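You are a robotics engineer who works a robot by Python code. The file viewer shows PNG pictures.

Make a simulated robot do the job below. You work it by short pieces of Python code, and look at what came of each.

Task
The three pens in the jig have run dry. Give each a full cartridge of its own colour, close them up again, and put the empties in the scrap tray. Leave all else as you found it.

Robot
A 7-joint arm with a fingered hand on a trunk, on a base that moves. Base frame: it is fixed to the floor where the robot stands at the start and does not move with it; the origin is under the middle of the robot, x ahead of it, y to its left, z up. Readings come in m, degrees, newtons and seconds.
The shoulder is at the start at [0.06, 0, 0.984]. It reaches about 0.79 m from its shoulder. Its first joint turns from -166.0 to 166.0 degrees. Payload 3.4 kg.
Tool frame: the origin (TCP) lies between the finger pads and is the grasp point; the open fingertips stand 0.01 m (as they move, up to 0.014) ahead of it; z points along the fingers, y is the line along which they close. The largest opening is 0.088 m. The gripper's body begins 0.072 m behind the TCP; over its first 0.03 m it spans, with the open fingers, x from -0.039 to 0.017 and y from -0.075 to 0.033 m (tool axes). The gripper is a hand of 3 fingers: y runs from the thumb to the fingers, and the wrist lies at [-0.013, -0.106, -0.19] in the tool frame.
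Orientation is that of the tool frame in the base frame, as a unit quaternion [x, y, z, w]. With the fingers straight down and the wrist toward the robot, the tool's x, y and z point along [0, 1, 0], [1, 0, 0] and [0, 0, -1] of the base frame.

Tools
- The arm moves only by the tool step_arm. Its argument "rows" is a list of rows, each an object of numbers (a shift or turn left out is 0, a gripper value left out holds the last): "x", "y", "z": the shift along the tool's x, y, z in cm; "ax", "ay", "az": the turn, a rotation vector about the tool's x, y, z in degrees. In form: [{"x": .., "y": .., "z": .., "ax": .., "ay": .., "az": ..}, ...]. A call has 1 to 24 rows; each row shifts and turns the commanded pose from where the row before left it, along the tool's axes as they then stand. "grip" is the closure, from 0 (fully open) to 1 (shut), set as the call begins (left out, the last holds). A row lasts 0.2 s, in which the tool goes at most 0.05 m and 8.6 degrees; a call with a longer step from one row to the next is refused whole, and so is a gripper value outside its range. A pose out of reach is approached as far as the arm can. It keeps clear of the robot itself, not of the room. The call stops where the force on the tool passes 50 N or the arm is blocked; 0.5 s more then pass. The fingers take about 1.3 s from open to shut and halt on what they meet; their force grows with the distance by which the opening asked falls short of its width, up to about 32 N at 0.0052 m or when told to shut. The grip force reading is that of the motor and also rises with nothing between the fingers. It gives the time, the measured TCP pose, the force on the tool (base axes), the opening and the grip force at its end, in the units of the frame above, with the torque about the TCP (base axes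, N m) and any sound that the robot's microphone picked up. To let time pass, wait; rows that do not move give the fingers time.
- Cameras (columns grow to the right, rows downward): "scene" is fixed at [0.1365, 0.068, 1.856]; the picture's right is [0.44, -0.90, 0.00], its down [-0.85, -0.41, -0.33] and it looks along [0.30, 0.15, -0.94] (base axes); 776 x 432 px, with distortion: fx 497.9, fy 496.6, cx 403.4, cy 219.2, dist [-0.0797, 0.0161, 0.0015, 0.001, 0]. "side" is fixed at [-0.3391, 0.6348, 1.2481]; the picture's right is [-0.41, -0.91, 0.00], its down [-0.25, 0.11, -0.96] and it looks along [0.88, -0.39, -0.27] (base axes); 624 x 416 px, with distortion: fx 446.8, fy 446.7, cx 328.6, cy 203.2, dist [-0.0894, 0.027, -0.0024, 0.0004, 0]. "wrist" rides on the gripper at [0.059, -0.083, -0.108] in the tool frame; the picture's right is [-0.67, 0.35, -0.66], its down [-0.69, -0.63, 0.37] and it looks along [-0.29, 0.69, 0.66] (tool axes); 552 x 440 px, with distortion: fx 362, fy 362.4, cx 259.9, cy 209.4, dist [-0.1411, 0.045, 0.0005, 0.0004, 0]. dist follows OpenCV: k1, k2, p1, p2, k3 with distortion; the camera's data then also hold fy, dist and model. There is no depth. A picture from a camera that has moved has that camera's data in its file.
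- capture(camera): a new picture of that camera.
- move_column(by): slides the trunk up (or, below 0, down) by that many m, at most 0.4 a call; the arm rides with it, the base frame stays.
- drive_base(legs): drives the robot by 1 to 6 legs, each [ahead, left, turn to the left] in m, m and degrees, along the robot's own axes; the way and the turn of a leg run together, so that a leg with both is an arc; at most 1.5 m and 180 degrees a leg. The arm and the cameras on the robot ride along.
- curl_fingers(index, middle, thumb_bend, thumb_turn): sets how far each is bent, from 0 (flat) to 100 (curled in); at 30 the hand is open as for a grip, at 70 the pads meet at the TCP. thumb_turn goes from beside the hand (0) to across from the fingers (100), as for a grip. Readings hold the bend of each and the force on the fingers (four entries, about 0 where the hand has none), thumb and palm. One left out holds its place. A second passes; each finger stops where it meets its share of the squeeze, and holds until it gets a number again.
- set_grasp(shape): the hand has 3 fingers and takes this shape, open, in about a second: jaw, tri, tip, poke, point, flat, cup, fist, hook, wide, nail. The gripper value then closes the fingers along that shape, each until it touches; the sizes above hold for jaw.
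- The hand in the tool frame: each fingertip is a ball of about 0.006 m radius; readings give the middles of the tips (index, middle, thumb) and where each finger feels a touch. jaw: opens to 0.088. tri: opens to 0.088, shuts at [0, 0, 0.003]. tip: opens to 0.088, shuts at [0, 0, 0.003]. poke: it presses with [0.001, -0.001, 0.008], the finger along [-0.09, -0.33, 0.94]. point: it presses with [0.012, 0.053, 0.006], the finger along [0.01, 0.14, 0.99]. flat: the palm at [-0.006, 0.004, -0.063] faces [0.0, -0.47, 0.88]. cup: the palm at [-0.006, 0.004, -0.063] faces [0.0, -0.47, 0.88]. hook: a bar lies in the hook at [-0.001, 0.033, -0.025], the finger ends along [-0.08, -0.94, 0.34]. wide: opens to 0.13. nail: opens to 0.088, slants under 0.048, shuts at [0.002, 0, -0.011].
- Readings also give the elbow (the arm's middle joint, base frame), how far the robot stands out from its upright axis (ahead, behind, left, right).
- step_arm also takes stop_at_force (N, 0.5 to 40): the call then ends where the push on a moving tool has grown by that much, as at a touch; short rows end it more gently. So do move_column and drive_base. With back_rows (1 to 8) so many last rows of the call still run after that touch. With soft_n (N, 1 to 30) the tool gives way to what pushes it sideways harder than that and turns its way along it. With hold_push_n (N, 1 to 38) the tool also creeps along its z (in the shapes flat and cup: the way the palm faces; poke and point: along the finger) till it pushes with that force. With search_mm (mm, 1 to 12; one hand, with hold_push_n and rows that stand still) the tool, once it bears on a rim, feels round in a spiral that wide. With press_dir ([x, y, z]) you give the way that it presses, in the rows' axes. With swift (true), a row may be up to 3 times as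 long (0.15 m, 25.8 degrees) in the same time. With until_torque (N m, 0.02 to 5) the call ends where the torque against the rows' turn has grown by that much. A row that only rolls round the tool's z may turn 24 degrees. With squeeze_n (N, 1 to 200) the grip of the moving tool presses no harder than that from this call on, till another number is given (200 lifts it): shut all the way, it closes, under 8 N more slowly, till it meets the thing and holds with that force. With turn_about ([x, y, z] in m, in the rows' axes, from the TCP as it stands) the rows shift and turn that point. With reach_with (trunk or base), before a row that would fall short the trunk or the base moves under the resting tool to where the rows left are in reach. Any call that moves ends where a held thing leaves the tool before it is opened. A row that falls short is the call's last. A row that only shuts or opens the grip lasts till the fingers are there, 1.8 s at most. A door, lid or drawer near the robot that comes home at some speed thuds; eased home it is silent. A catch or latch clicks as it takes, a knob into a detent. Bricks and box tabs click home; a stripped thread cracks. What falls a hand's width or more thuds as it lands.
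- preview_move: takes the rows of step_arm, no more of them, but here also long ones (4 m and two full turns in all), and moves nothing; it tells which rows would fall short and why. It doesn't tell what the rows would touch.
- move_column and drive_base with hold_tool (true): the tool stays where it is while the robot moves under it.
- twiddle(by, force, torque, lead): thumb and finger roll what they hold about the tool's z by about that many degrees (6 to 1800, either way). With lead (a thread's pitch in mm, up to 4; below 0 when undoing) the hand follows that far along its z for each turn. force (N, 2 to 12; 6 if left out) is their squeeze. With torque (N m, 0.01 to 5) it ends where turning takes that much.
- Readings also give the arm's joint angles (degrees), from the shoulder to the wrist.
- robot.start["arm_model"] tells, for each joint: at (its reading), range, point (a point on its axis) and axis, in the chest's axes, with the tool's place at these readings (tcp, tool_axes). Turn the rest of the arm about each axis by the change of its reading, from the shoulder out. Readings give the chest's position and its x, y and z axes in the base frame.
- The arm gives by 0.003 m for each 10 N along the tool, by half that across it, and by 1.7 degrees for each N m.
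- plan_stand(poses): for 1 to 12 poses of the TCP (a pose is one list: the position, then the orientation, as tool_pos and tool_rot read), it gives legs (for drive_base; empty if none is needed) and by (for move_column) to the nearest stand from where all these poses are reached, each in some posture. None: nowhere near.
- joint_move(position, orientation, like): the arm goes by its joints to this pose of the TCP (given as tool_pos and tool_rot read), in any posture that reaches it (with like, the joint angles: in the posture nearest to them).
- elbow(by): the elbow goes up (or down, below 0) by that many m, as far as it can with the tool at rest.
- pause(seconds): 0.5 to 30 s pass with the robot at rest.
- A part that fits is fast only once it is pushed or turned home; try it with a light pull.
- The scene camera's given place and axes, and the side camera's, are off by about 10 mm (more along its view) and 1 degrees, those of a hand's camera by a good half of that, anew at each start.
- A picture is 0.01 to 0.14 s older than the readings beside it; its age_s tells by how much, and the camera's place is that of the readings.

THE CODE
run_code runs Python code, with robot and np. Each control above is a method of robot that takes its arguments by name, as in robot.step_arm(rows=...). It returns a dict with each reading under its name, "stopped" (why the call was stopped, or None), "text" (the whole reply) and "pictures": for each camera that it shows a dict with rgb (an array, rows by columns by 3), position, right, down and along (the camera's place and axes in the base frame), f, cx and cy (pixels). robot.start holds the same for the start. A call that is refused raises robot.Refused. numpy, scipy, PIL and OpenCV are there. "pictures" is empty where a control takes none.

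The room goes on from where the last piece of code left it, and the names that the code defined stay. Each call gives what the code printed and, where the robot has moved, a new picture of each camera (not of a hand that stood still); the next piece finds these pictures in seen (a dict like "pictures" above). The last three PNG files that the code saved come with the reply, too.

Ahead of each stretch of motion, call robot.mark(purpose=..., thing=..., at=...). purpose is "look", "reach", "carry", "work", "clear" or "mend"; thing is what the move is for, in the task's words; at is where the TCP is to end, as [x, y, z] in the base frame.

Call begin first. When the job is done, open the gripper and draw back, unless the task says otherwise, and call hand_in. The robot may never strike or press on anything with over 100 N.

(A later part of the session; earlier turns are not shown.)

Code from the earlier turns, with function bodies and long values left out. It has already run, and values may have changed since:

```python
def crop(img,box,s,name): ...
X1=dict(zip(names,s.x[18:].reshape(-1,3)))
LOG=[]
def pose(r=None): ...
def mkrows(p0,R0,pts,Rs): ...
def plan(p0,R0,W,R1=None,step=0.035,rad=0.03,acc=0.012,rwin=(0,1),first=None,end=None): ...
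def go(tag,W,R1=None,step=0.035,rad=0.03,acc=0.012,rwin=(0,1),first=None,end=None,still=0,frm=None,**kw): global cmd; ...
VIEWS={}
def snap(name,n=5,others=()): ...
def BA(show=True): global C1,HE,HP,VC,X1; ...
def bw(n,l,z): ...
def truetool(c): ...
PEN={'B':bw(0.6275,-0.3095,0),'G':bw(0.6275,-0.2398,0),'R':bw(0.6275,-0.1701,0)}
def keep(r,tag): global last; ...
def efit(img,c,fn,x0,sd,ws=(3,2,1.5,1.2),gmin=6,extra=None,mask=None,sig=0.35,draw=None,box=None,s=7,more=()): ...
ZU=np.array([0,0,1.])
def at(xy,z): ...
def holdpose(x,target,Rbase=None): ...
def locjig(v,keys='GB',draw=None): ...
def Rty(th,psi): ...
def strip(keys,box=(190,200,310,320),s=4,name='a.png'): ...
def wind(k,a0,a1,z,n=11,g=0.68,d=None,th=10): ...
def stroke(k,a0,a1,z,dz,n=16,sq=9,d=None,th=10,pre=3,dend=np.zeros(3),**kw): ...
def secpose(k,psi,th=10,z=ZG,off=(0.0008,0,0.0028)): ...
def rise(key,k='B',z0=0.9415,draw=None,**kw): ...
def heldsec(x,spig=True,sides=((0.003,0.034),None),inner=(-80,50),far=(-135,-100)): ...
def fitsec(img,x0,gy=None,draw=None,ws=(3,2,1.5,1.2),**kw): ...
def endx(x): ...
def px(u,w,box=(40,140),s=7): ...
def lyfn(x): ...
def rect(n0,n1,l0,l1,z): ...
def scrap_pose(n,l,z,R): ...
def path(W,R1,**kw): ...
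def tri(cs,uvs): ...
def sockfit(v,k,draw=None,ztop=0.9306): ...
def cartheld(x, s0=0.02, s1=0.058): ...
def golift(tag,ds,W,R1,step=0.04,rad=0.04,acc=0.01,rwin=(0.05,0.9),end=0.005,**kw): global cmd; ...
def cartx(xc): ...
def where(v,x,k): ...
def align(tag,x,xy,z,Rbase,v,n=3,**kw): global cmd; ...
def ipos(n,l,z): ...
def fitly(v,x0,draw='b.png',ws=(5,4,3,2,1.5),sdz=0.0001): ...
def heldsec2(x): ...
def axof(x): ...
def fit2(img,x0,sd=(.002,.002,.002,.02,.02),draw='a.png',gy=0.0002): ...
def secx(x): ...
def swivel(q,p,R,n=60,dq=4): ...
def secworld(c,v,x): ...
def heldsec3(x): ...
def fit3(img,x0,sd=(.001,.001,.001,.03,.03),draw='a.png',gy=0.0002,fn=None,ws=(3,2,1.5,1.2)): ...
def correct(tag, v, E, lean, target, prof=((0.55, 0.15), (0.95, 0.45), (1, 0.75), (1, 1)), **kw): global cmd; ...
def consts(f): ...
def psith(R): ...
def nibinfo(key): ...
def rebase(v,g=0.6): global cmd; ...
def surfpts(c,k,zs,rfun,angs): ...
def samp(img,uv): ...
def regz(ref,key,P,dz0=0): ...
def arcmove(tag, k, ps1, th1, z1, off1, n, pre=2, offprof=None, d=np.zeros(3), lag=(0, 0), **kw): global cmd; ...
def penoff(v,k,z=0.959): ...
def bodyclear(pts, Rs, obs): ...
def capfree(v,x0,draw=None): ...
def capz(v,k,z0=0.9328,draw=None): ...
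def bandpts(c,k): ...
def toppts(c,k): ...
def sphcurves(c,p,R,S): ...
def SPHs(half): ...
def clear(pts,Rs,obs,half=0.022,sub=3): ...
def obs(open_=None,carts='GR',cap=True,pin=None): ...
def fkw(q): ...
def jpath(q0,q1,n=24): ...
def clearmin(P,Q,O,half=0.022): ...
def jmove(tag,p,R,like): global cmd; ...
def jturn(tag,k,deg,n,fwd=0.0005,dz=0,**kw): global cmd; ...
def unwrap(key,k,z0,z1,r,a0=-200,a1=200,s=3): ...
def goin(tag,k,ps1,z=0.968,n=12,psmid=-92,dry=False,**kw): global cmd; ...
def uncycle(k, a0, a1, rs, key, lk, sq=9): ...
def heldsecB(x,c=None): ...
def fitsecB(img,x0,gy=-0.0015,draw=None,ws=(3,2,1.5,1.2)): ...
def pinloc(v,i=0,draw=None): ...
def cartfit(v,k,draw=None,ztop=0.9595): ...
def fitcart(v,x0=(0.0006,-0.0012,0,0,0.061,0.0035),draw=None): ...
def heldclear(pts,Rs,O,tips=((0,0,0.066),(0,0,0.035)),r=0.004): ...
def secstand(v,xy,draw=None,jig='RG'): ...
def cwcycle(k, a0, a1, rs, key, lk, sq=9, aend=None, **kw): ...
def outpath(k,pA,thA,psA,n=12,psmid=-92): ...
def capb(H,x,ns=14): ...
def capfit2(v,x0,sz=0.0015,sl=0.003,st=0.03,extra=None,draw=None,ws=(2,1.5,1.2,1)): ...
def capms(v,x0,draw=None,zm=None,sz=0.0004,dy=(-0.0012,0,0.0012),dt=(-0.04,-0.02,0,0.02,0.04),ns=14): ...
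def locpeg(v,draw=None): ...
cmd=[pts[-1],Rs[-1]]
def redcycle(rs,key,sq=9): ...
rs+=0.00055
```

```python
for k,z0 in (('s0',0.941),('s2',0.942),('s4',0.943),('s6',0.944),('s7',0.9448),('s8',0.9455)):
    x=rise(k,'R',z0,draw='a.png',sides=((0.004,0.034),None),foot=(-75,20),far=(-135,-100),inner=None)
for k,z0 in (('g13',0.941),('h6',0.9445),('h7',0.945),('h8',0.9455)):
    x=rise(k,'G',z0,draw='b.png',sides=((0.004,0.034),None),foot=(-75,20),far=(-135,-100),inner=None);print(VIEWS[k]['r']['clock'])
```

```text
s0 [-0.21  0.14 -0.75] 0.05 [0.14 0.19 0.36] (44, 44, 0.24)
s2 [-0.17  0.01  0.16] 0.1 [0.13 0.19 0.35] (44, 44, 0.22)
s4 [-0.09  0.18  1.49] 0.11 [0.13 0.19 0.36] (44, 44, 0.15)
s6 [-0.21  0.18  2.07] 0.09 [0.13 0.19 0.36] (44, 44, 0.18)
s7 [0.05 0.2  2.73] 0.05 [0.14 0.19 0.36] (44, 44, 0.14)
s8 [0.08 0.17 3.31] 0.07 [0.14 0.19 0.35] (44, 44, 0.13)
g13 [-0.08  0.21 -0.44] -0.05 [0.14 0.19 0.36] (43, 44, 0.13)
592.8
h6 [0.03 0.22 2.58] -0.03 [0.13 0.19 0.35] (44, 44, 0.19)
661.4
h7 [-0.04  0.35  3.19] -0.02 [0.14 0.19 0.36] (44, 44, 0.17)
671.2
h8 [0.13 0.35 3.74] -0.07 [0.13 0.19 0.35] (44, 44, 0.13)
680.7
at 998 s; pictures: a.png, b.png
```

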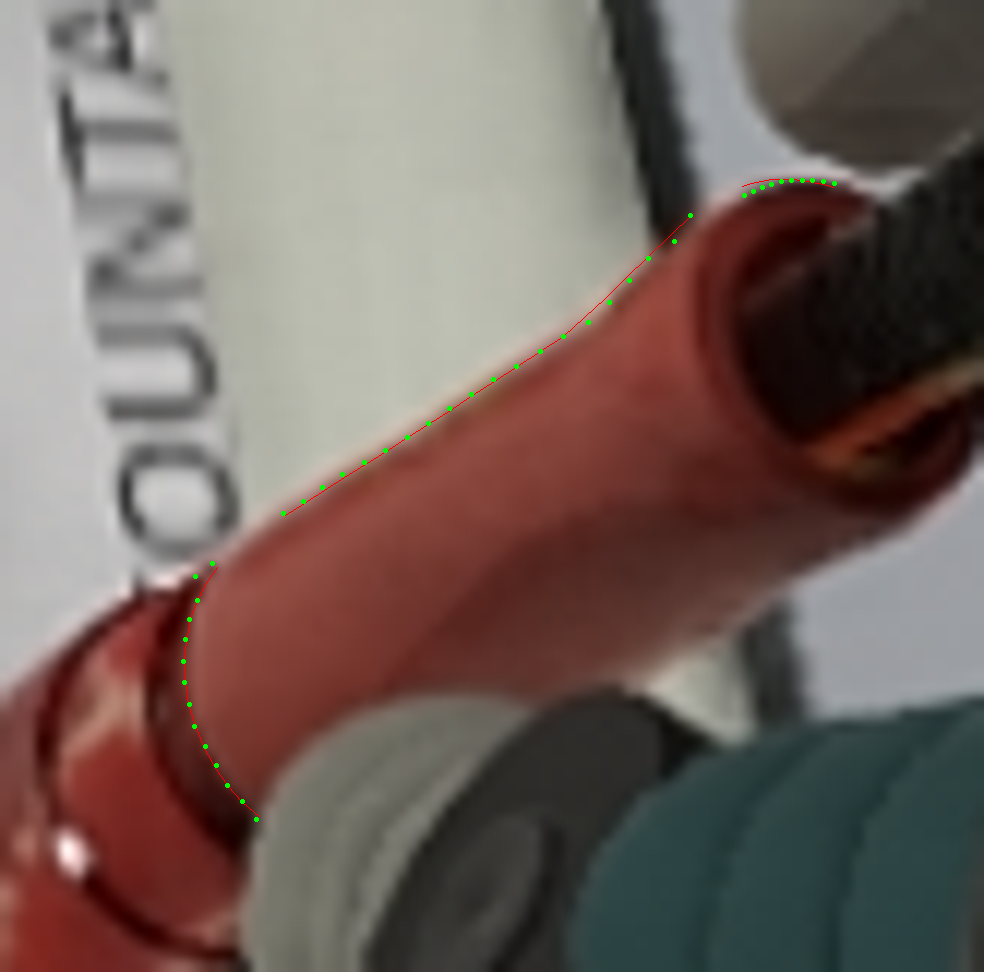

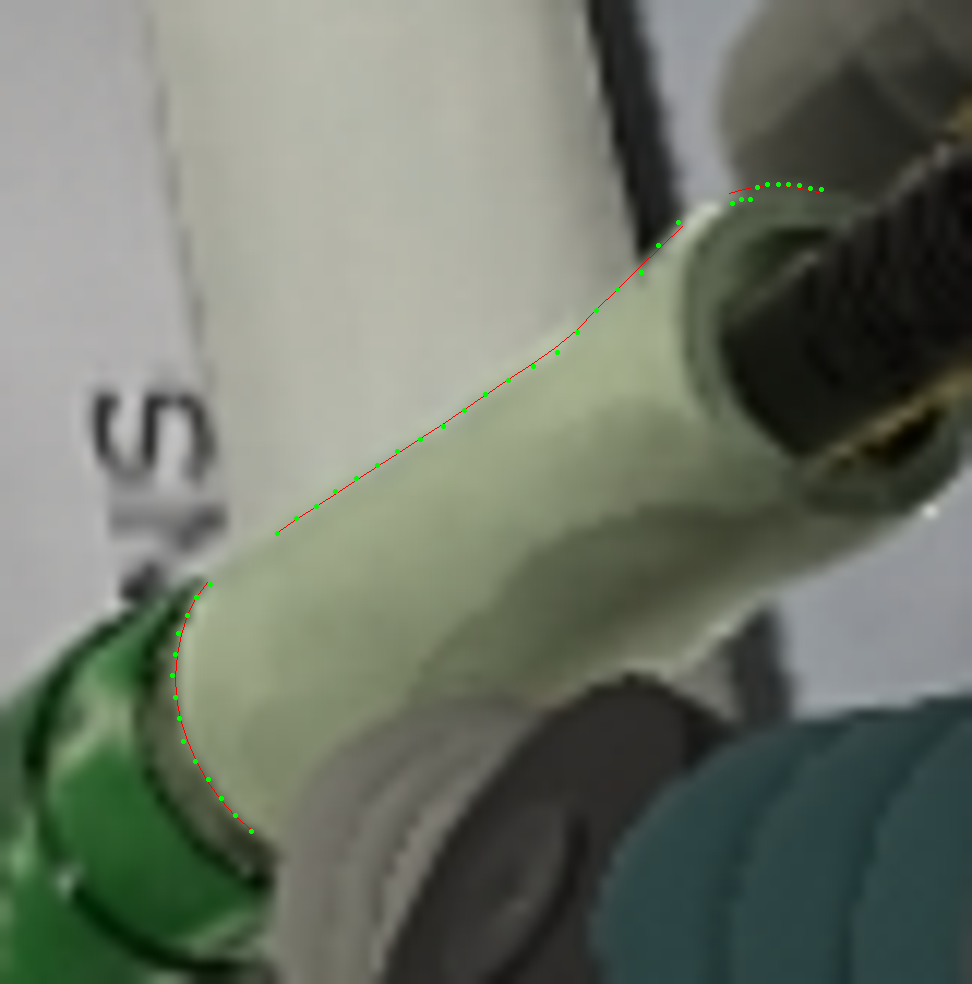

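```python
print(rs)
z=0.9670+rs
robot.mark(purpose='work',thing='red pen section (unscrew)',at=list(secpose('R',15,10,z)[0]))
r=stroke('R',-130,15,z,0.0008,n=17,sq=4,pre=7)
v=snap('s9');v['k']='R';locjig(v,'RG')
p,R=truetool(v['true']);ft=R.T@(at(PEN['R'],0.946)-p);ax=R.T@ZU;x0=[*ft,ax[0]/-ax[2],ax[1]/-ax[2],0,0.0]
print(np.round(x0,4),r.get('touch'))
strip(['h9','s9'],(150,215,310,345),6,'b.png')
```

```text
0.004450000000000001
stroke | t 1003.3 pos [0.6497, 0.0347, 0.9737] F [1.1, 0.6, 1.6] M [0.0, -0.01, 0.0] gap 0.0052 gf 3.1 stop None []
   err [-0.2  1.4 -1.2] [ 0.2  0.1 -0. ] q [36.2, 28.5, 38.6, 81.2, 15.0, 51.4, -41.5] tips [[0.0006, 0.0089, 0.0036], [0.0001, -0.0121, 0.003]] ff [4.7, 0.0, 0.1, 0.0, 3.4, 0.1]
loc [1.72 2.11 0.72 0.02 0.03] (85, 96, 0.07) true [0.6489 0.0326 0.9749] true-cmd [-1.   -0.71  0.04] [ 0.29 -0.07 -0.03]
[-0.0038  0.0011  0.0287  0.18    0.0038  0.      0.    ] [[0.0007, 0.0044, 0.0037], None, [0.0024, -0.0064, 0.0027]]
at 1003 s; pictures: scene, wrist, side, b.png
```

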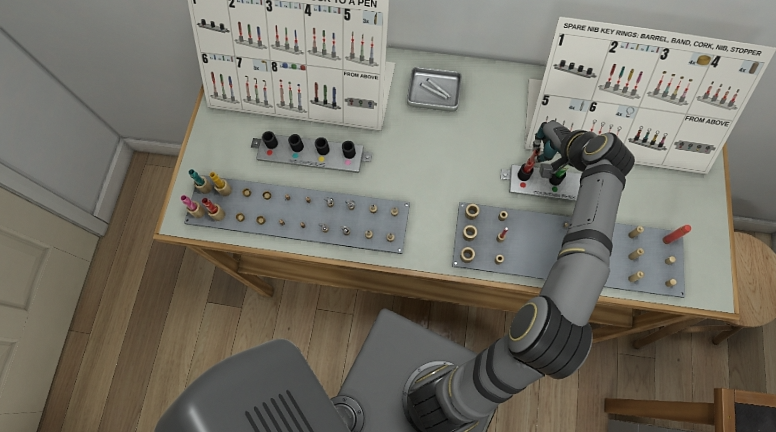

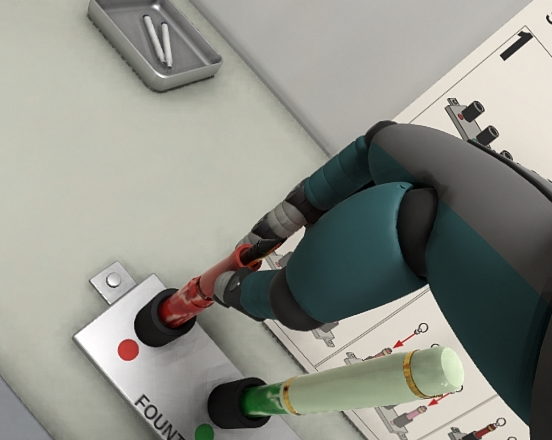

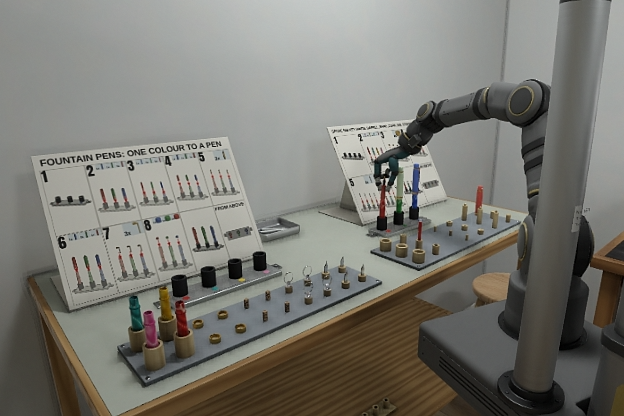

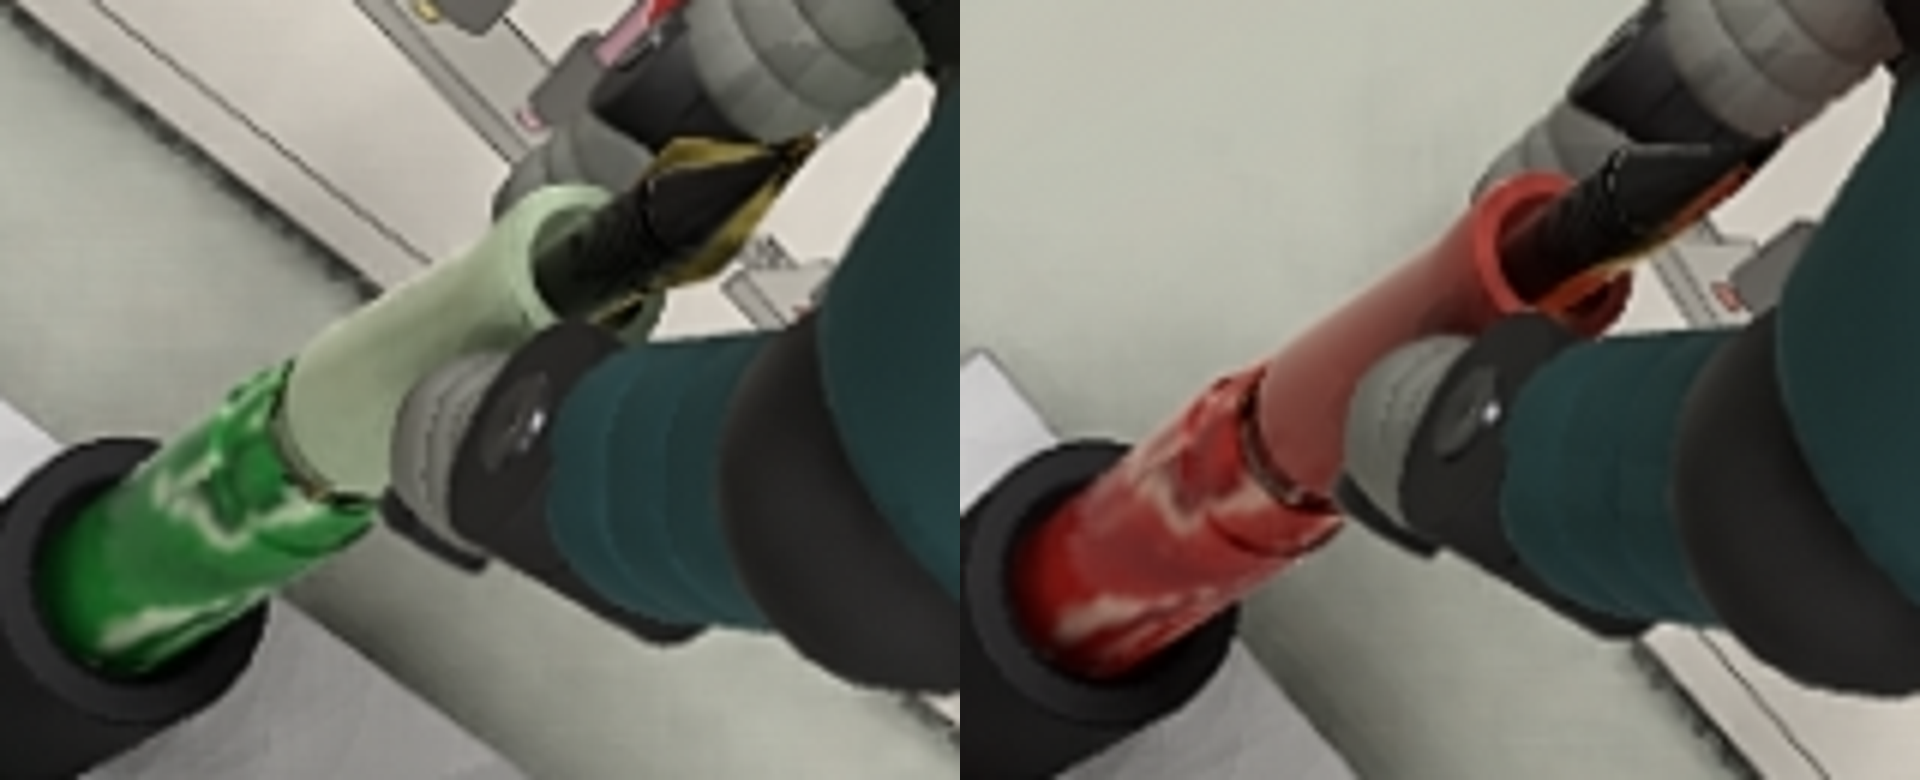

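```python
v=VIEWS['s9']
x=fitsec(v['img'],x0,gy=-0.0015,draw='a.png',spig=False,inner=(-80,-10));e=where(v,x,'R')
vg=VIEWS['h9'];p,R=truetool(vg['true']);ft=R.T@(at(PEN['G'],0.946)-p);ax=R.T@ZU
xg=fitsec(vg['img'],[*ft,ax[0]/-ax[2],ax[1]/-ax[2],0,0.0],gy=-0.0015,draw='b.png',spig=False,inner=(-80,-10));e=where(vg,xg,'G')
print(vg['r']['wrist_force'],vg['r']['fingertips'],vg['r'].get('touch'));print([l for l in LOG[234][1]['text'].split('\n') if 'heard' in l])
```

```text
foot [-2.53 -1.55 25.67] +- [0.23 0.33 0.59] tilt deg [10.17  1.72] +- [0.17 0.38] at grip [ 1.53 -0.86] [-0.16  0.  ] (55, 60, 0.2)
end off axis mm [-2.64 -0.85  8.19] lean deg [1.26 0.78]
foot [-1.87 -1.4  26.37] +- [0.22 0.31 0.55] tilt deg [10.11  1.52] +- [0.18 0.33] at grip [ 2.29 -0.79] [-0.03  0.  ] (59, 60, 0.46)
end off axis mm [-2.12  0.11  7.28] lean deg [1.09 0.67]
[1.3, 1.2, 1.9] [[0.0012, 0.0081, 0.0043], [-0.0066, -0.0031, -0.0468], [-0.0005, -0.0123, 0.0025]] [[0.0026, 0.0038, 0.0055], None, [0.0011, -0.0077, 0.0033]]
[]
at 1003 s; pictures: a.png, b.png
```

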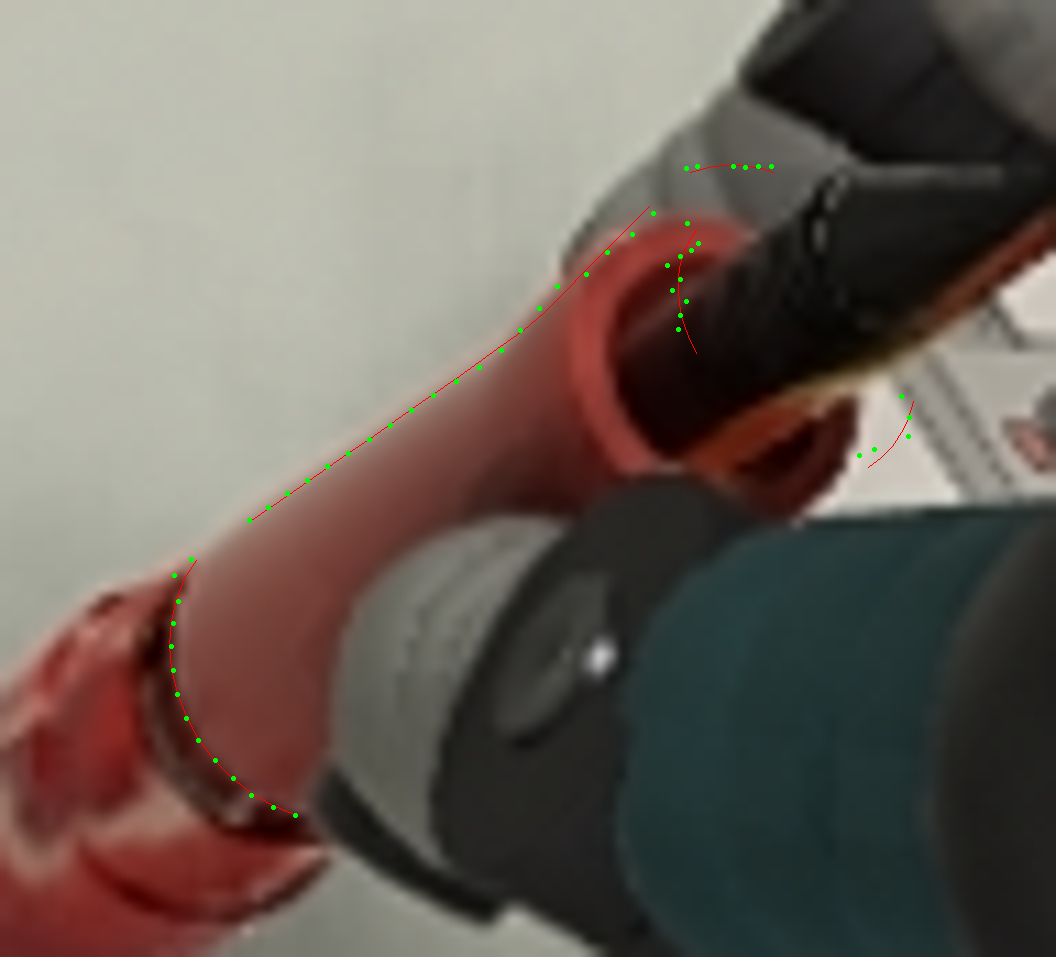

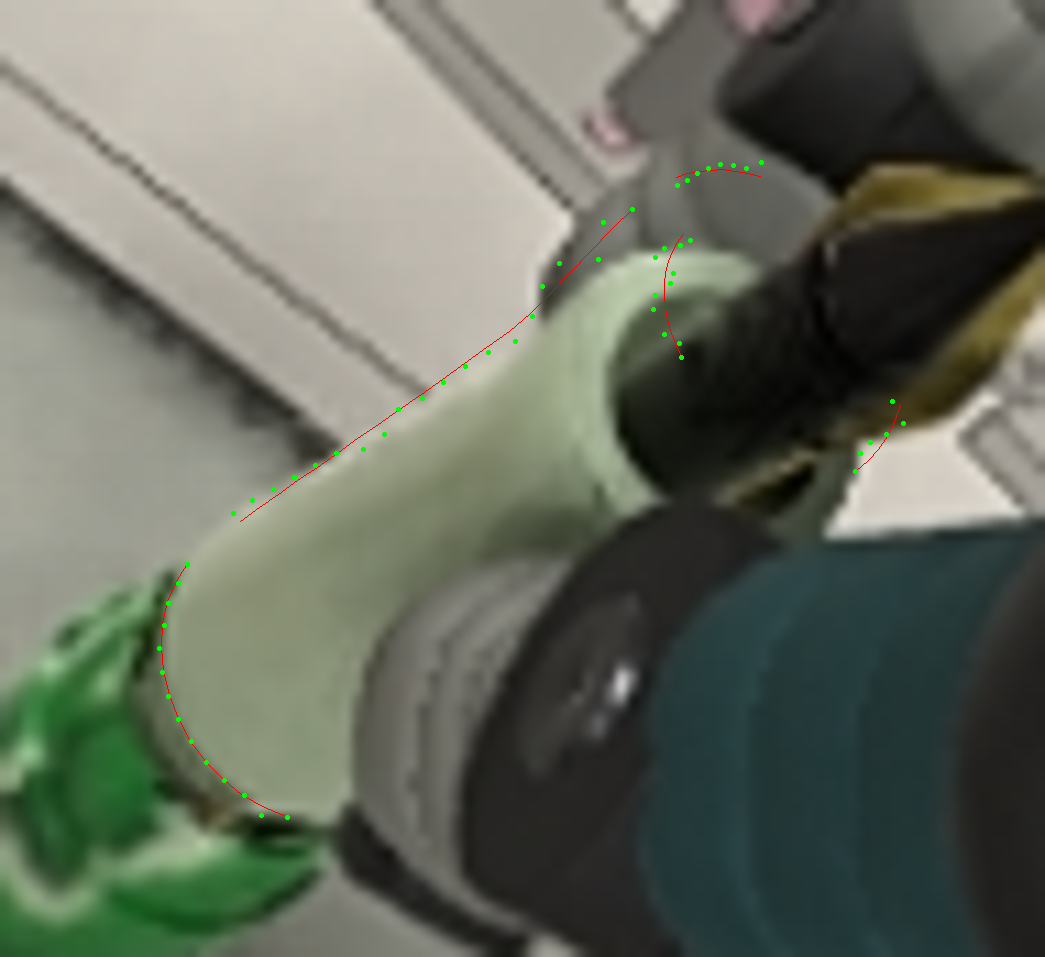

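```python
def secms(v,x0,sl=0.0004,sz=0.0006,dts=(-0.1,-0.05,0,0.05,0.1),draw=None,spig=False,inner=(-80,-10),gy=None,fn=None):
    best=None;x0=np.array(x0,float)
    fn=fn or (lambda x:heldsec(np.r_[x,0.0058],spig=spig,inner=inner))
    ex=None if gy is None else (lambda x:[(x[1]+x[4]*(x[2]-0.003)-gy)/0.0007])
    for a in dts:
        for b in dts:
            xx=x0[:6].copy();xx[3]+=a;xx[4]+=b
            x,err,q=efit(v['img'],HE,fn,xx,[sl,sl,sz,.05,.05,.0001],ws=(2,1.5,1.2),extra=ex)
            sc=q[0]-50*q[2]
            if best is None or sc>best[0]: best=(sc,xx)
    x,err,q=efit(v['img'],HE,fn,best[1],[sl,sl,sz,.05,.05,.0001],ws=(2,1.5,1.2),extra=ex,draw=draw)
    s=x[2]-0.003
    print('foot',(x[:3]*1000).round(2),'+-',(err[:3]*1000).round(2),'tilt deg',np.degrees(np.arctan(x[3:5])).round(2),'at grip',((x[:2]+x[3:5]*s)*1000).round(2),q)
    return x
x=secms(v,x0,draw='a.png');e=where(v,x,'R')
xg=secms(vg,[*ft,ax[0]/-ax[2],ax[1]/-ax[2],0],draw='b.png');e=where(vg,xg,'G')
```

```text
foot [-4.    0.92 29.33] +- [0.15 0.21 0.35] tilt deg [11.59 -3.47] at grip [ 1.4  -0.68] (60, 60, 0.08)
end off axis mm [-0.12 -0.15  4.34] lean deg [-3.79 -0.82]
foot [-2.75  0.58 29.01] +- [0.15 0.21 0.36] tilt deg [ 9.82 -5.26] at grip [ 1.75 -1.82] (60, 60, 0.18)
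end off axis mm [-0.1   0.36  4.53] lean deg [-5.16 -1.75]
at 1003 s; pictures: a.png, b.png
```

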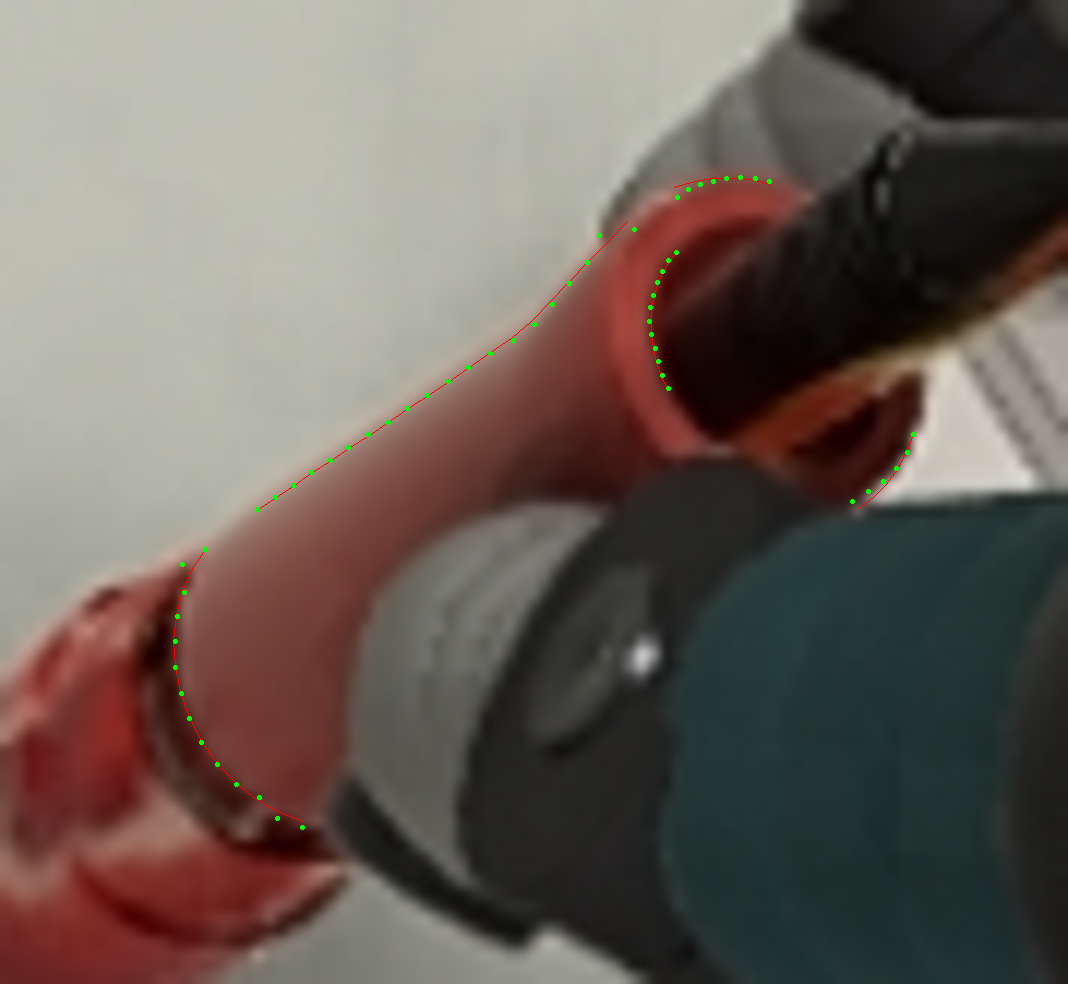

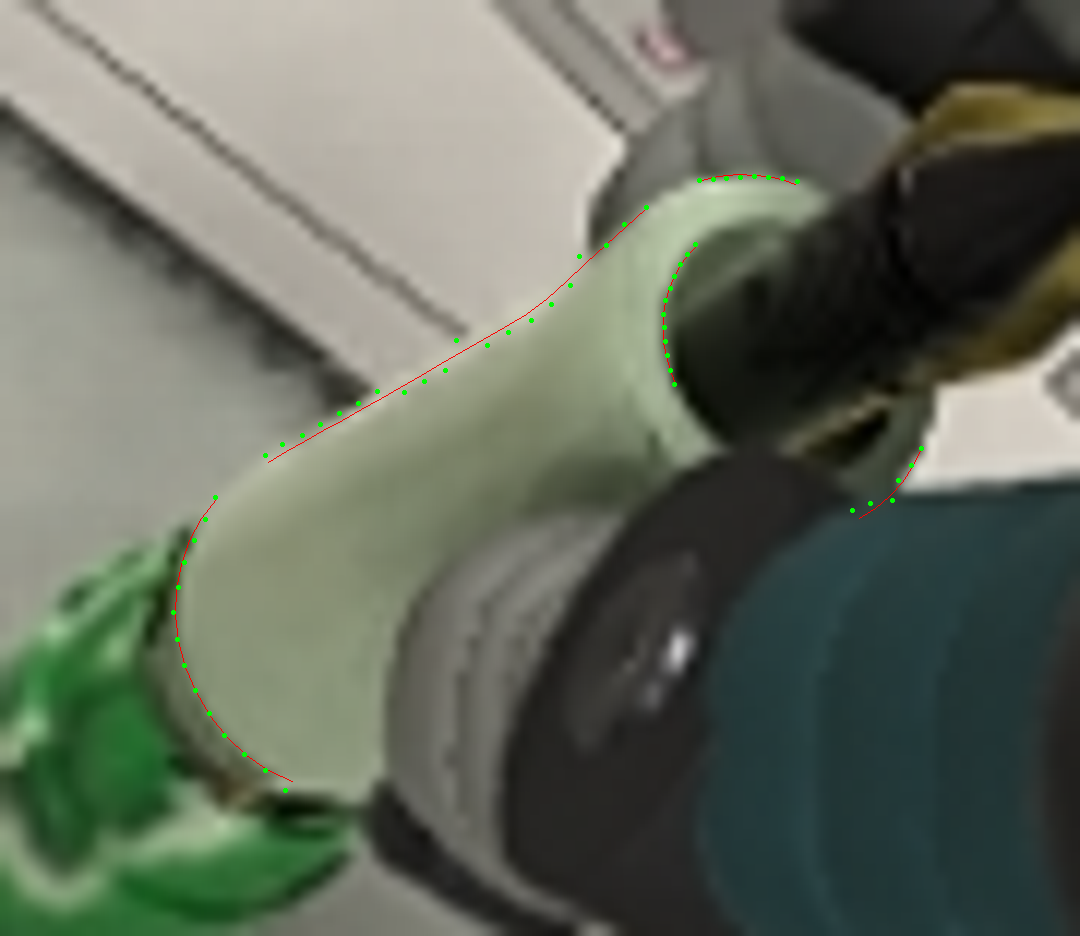

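```python
p,R=truetool(v['true']);s=x[2]-0.003;G=p+R@np.array([x[0]+x[3]*s,x[1]+x[4]*s,0.003]);print((G-at(PEN['R'],0.97))*1000)
E=p+R@endx(x)[:3]
dxy=(at(PEN['R'],0)-G)[:2]
rebase(v,1.0);p0=cmd[0].copy();H=0.9675-E[2];print(H)
prof=((0.6,0.02),(1,0.08),(1,0.2),(1,0.38),(1,0.6),(1,0.82),(1,1))
pts=[p0+np.r_[dxy*f,H*g] for f,g in prof]
robot.mark(purpose='carry',thing='red pen section',at=list(at(X1['pin0'],0.894)))
r=keep(robot.step_arm(rows=mkrows(p0,cmd[1],pts,[cmd[1]]*len(pts)),stop_at_force=2.5),'lift');cmd=[pts[-1],cmd[1]]
if r['stopped']: cmd=list(pose(r))
print(r['fingertips'],r['finger forces'],r.get('touch'))
v=snap('s10');v['k']='R';locjig(v,'RG')
xs=secms(v,[x[0],x[1]-0.001,x[2],x[3],x[4]*0.5,0],sl=0.0015,sz=0.001,dts=(-0.05,0,0.05),gy=-0.0012,fn=heldsecB,draw='a.png');e=where(v,endx(xs),'R')
crop(v['img'],(100,200,320,380),5,'b.png')
```

```text
[-1.8978 -0.5395  2.2047]
0.027947748121604277
lift | t 1005.3 pos [0.6526, 0.0346, 1.0012] F [0.2, 0.6, 0.7] M [0.0, 0.01, 0.01] gap 0.0055 gf 2.7 stop None []
[[0.0016, 0.0083, 0.004], [-0.0073, -0.0027, -0.0451], [0.0001, -0.0121, 0.003]] [3.5, 0.1, 0.0, 0.0, 3.5, 0.1] [[0.001, 0.004, 0.0032], None, [0.002, -0.0065, 0.0038]]
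loc [0.97 2.29 0.06 0.01 0.02] (85, 96, 0.07) true [0.6513 0.0327 1.0024] true-cmd [ 0.5  -0.42 -0.49] [-0.04  0.18 -0.08]
foot [-3.11 -0.81 29.49] +- [0.17 0.25 0.43] tilt deg [ 9.82 -1.26] at grip [ 1.48 -1.39] (71, 73, 0.11)
end off axis mm [ 0.32 -0.13 26.  ] lean deg [-0.82 -1.08]
at 1005 s; pictures: scene, wrist, side, a.png, b.png
```

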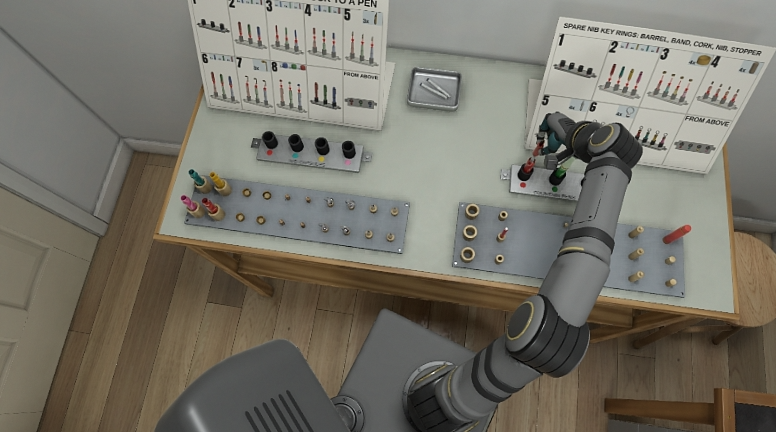

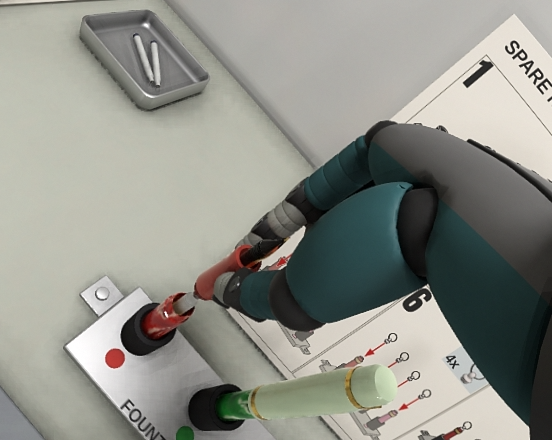

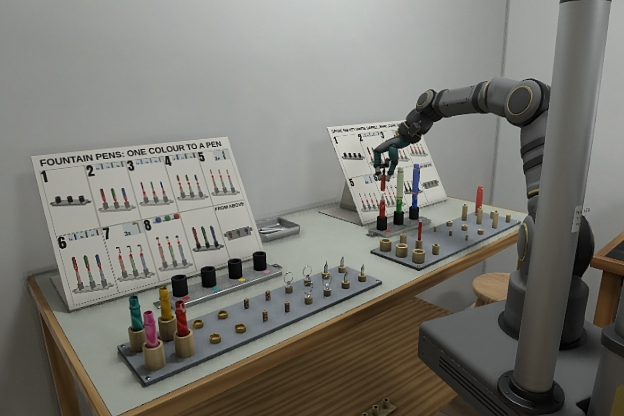

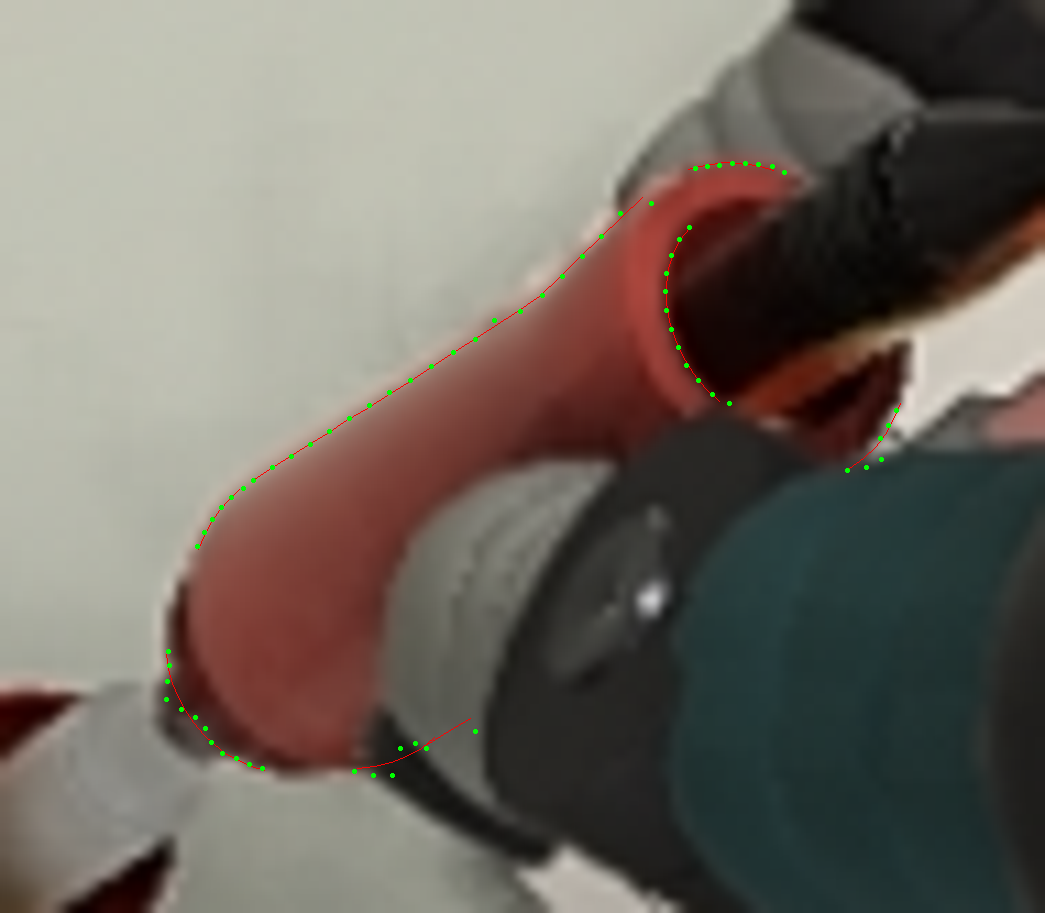

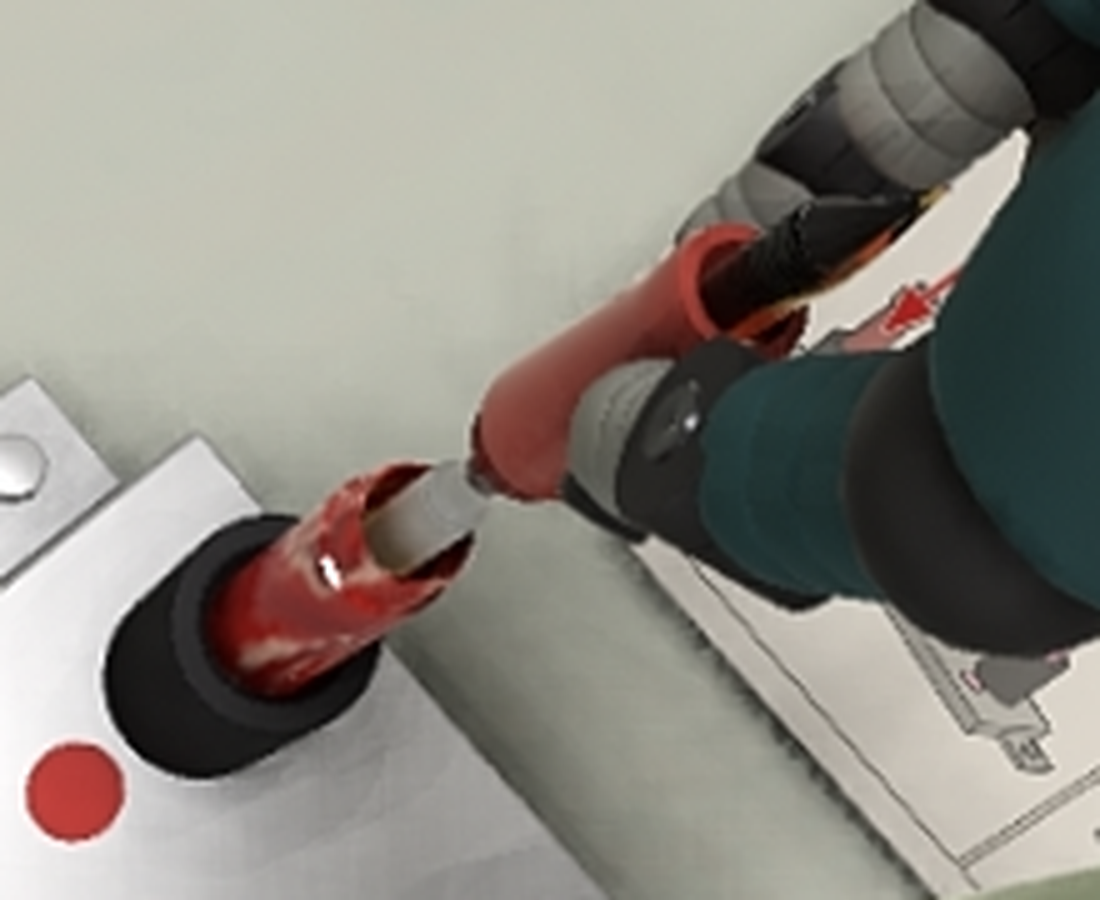

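```python
xe=endx(xs)
pe,Re=holdpose(xe,at(X1['pin0'],0.8785),Rty(10,0));print(np.round(psith(Re),1),pe)
W=[bw(0.575,-0.182,1.005),bw(0.535,-0.25,0.96),pe+[0,0,0.015],pe]
pts,Rs=plan(cmd[0],cmd[1],W,Re,0.028,0.03,0.007,(0.1,0.8),0.006,0.004)
O2={k:v_ for k,v_ in obs('R',carts='R').items() if k!='penR'}
print(len(pts),clear([cmd[0]]+list(pts),[cmd[1]]+list(Rs),O2,half=0.012))
r=go('toPin',W,Re,step=0.028,rad=0.03,acc=0.007,rwin=(0.1,0.8),first=0.006,end=0.004,squeeze_n=3)
print(r['fingertips'],r['finger forces'],r.get('touch'))
v=snap('s11');v['k']='R';p,R=pinloc(v,0,draw='b.png')
xs=secms(v,xs,sl=0.0015,sz=0.0004,dts=(-0.03,0,0.03),gy=-0.0012,fn=heldsecB,draw='a.png')
E=p+R@endx(xs)[:3];a=R@np.array([xs[3],xs[4],-1.]);lean=np.degrees(a[:2]/a[2]);print((E-X1['pin0'])*1000,lean)
```

```text
[-0.   9.8] [ 0.5817 -0.0902  0.9139]
11 {'penB': (56, 7.7, 4), 'penG': (26, 5.3, 4), 'cartR': (110, 5.0, 2), 'cap': (163, 11.0, 8), 'tall0': (114, 11.0, 7), 'tall1': (117, 11.0, 8), 'tall2': (125, 11.0, 8)}
toPin | t 1007.8 pos [0.5831, -0.0886, 0.9125] F [0.2, 0.7, -0.1] M [0.02, 0.01, -0.02] gap 0.0055 gf 2.7 stop None []
   rows 11 err mm [ 1.4  1.6 -1.4] rot err [-0.1   0.11  0.3 ] q [54.8, 19.0, 34.8, 103.7, 28.6, 41.9, -56.8]
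[[0.0016, 0.0083, 0.004], [-0.0073, -0.0027, -0.0451], [0.0001, -0.0121, 0.003]] [3.5, 0.0, 0.0, 0.1, 3.4, 0.0] [[0.0006, 0.0042, 0.0035], None, [0.0007, -0.0073, 0.0028]]
pins [-1.23  1.48  0.45  0.05  0.33] (76, 76, 0.16) true-cmd [ 0.39  1.15 -0.31]
foot [-3.1  -0.7  29.79] +- [0.13 0.18 0.3 ] tilt deg [10.08 -0.87] at grip [ 1.66 -1.11] (73, 73, 0.12)
[0.3409 1.1624 6.4105] [0.4177 0.4051]
at 1008 s; pictures: scene, wrist, side, b.png, a.png
```

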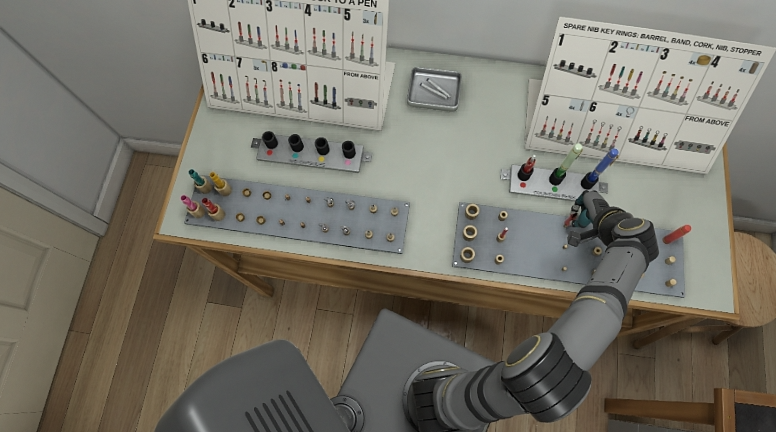

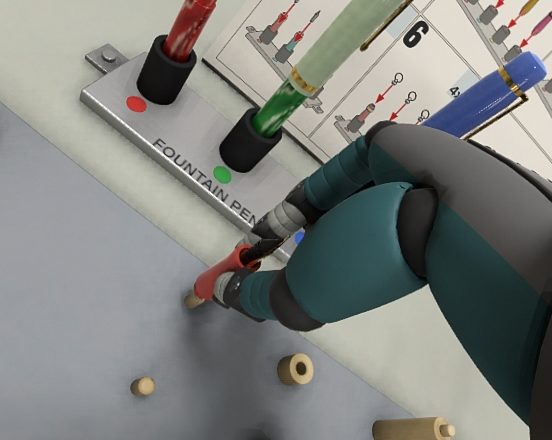

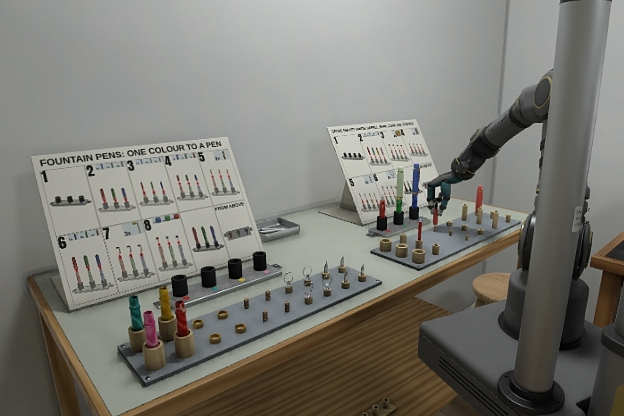

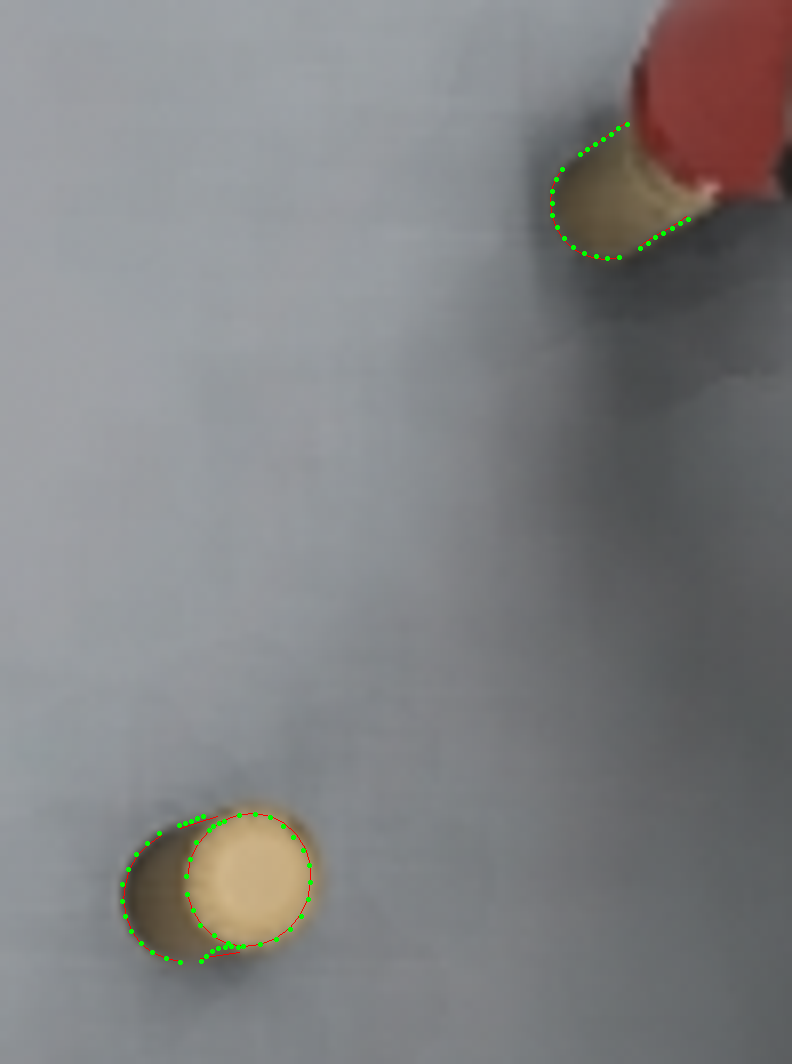

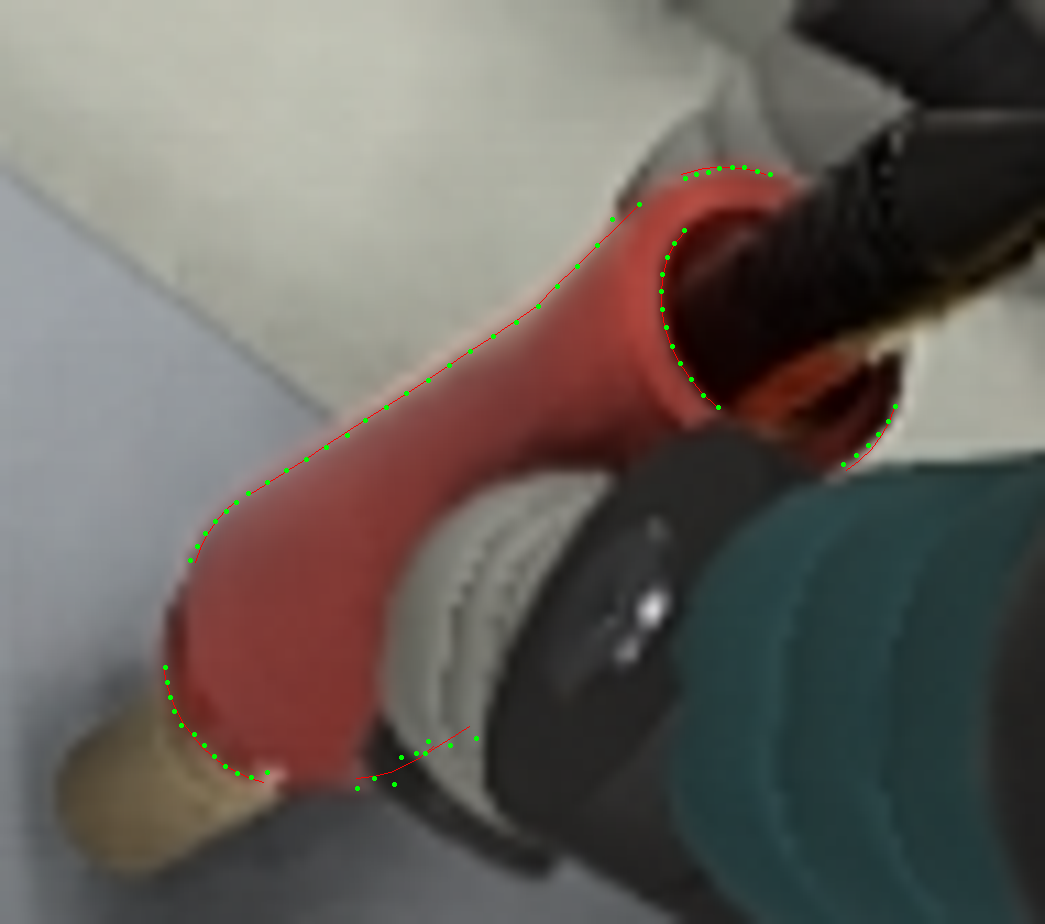

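```python
def secstate(key,xs,loc):
    v=snap(key);v['k']='R';p,R=loc(v)
    xs=secms(v,xs,sl=0.0015,sz=0.0004,dts=(-0.03,0,0.03),gy=-0.0012,fn=heldsecB,draw='a.png')
    E=p+R@endx(xs)[:3];a=R@np.array([xs[3],xs[4],-1.]);lean=np.degrees(a[:2]/a[2]);return v,xs,E,lean
r=correct('align',v,E,lean,at(X1['pin0'],0.8732),prof=((0.55,0.25),(0.95,0.6),(1,1)),stop_at_force=2)
v,xs,E,lean=secstate('s12',xs,lambda v:pinloc(v,0));print((E-X1['pin0'])*1000,lean)
if np.linalg.norm((E-X1['pin0'])[:2])<0.0009 and not r['stopped']:
    r=correct('onPin',v,E,lean*0.5,at(X1['pin0'],0.8598),prof=((0.8,0.05),(1,0.2),(1,0.45),(1,0.7),(1,0.9),(1,1)),stop_at_force=2)
    v,xs,E,lean=secstate('s13',xs,lambda v:pinloc(v,0));print((E-X1['pin0'])*1000,lean)
```

```text
align | t 1008.9 pos [0.5819, -0.0893, 0.9089] F [-0.8, 0.0, -0.3] M [-0.04, -0.01, 0.0] gap 0.0055 gf 2.6 stop None []
   [3.5, 0.1, 0.0, 0.0, 3.4, 0.0] [[0.001, 0.0039, 0.0047], None, [0.0007, -0.007, 0.0025]]
pins [ 0.34  0.47 -0.22  0.03  0.17] (76, 76, 0.18) true-cmd [-0.12  0.22  0.74]
foot [-3.15 -0.64 30.  ] +- [0.13 0.18 0.31] tilt deg [10.07 -0.75] at grip [ 1.64 -1.  ] (72, 73, 0.12)
[-0.0035  0.0783  2.2358] [0.0156 0.2744]
onPin | t 1010.4 pos [0.5804, -0.0892, 0.895] F [-0.2, 0.3, 1.5] M [-0.01, 0.04, 0.02] gap 0.0055 gf 3.3 stop None []
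   [3.7, 0.1, 0.1, 0.0, 3.5, 0.0] [[0.0018, 0.0045, 0.0045], None, [0.0017, -0.0073, 0.0027]]
pins [ 0.97  0.67 -2.84  0.12  0.04] (68, 76, 0.2) true-cmd [-1.33  0.29  3.11]
foot [-3.91  0.15 30.02] +- [0.13 0.18 0.3 ] tilt deg [11.65 -2.22] at grip [ 1.66 -0.9 ] (71, 73, 0.1)
[-0.1462 -0.3542 -8.7364] [-1.8895  1.3074]
at 1010 s; pictures: scene, wrist, side, a.png
```

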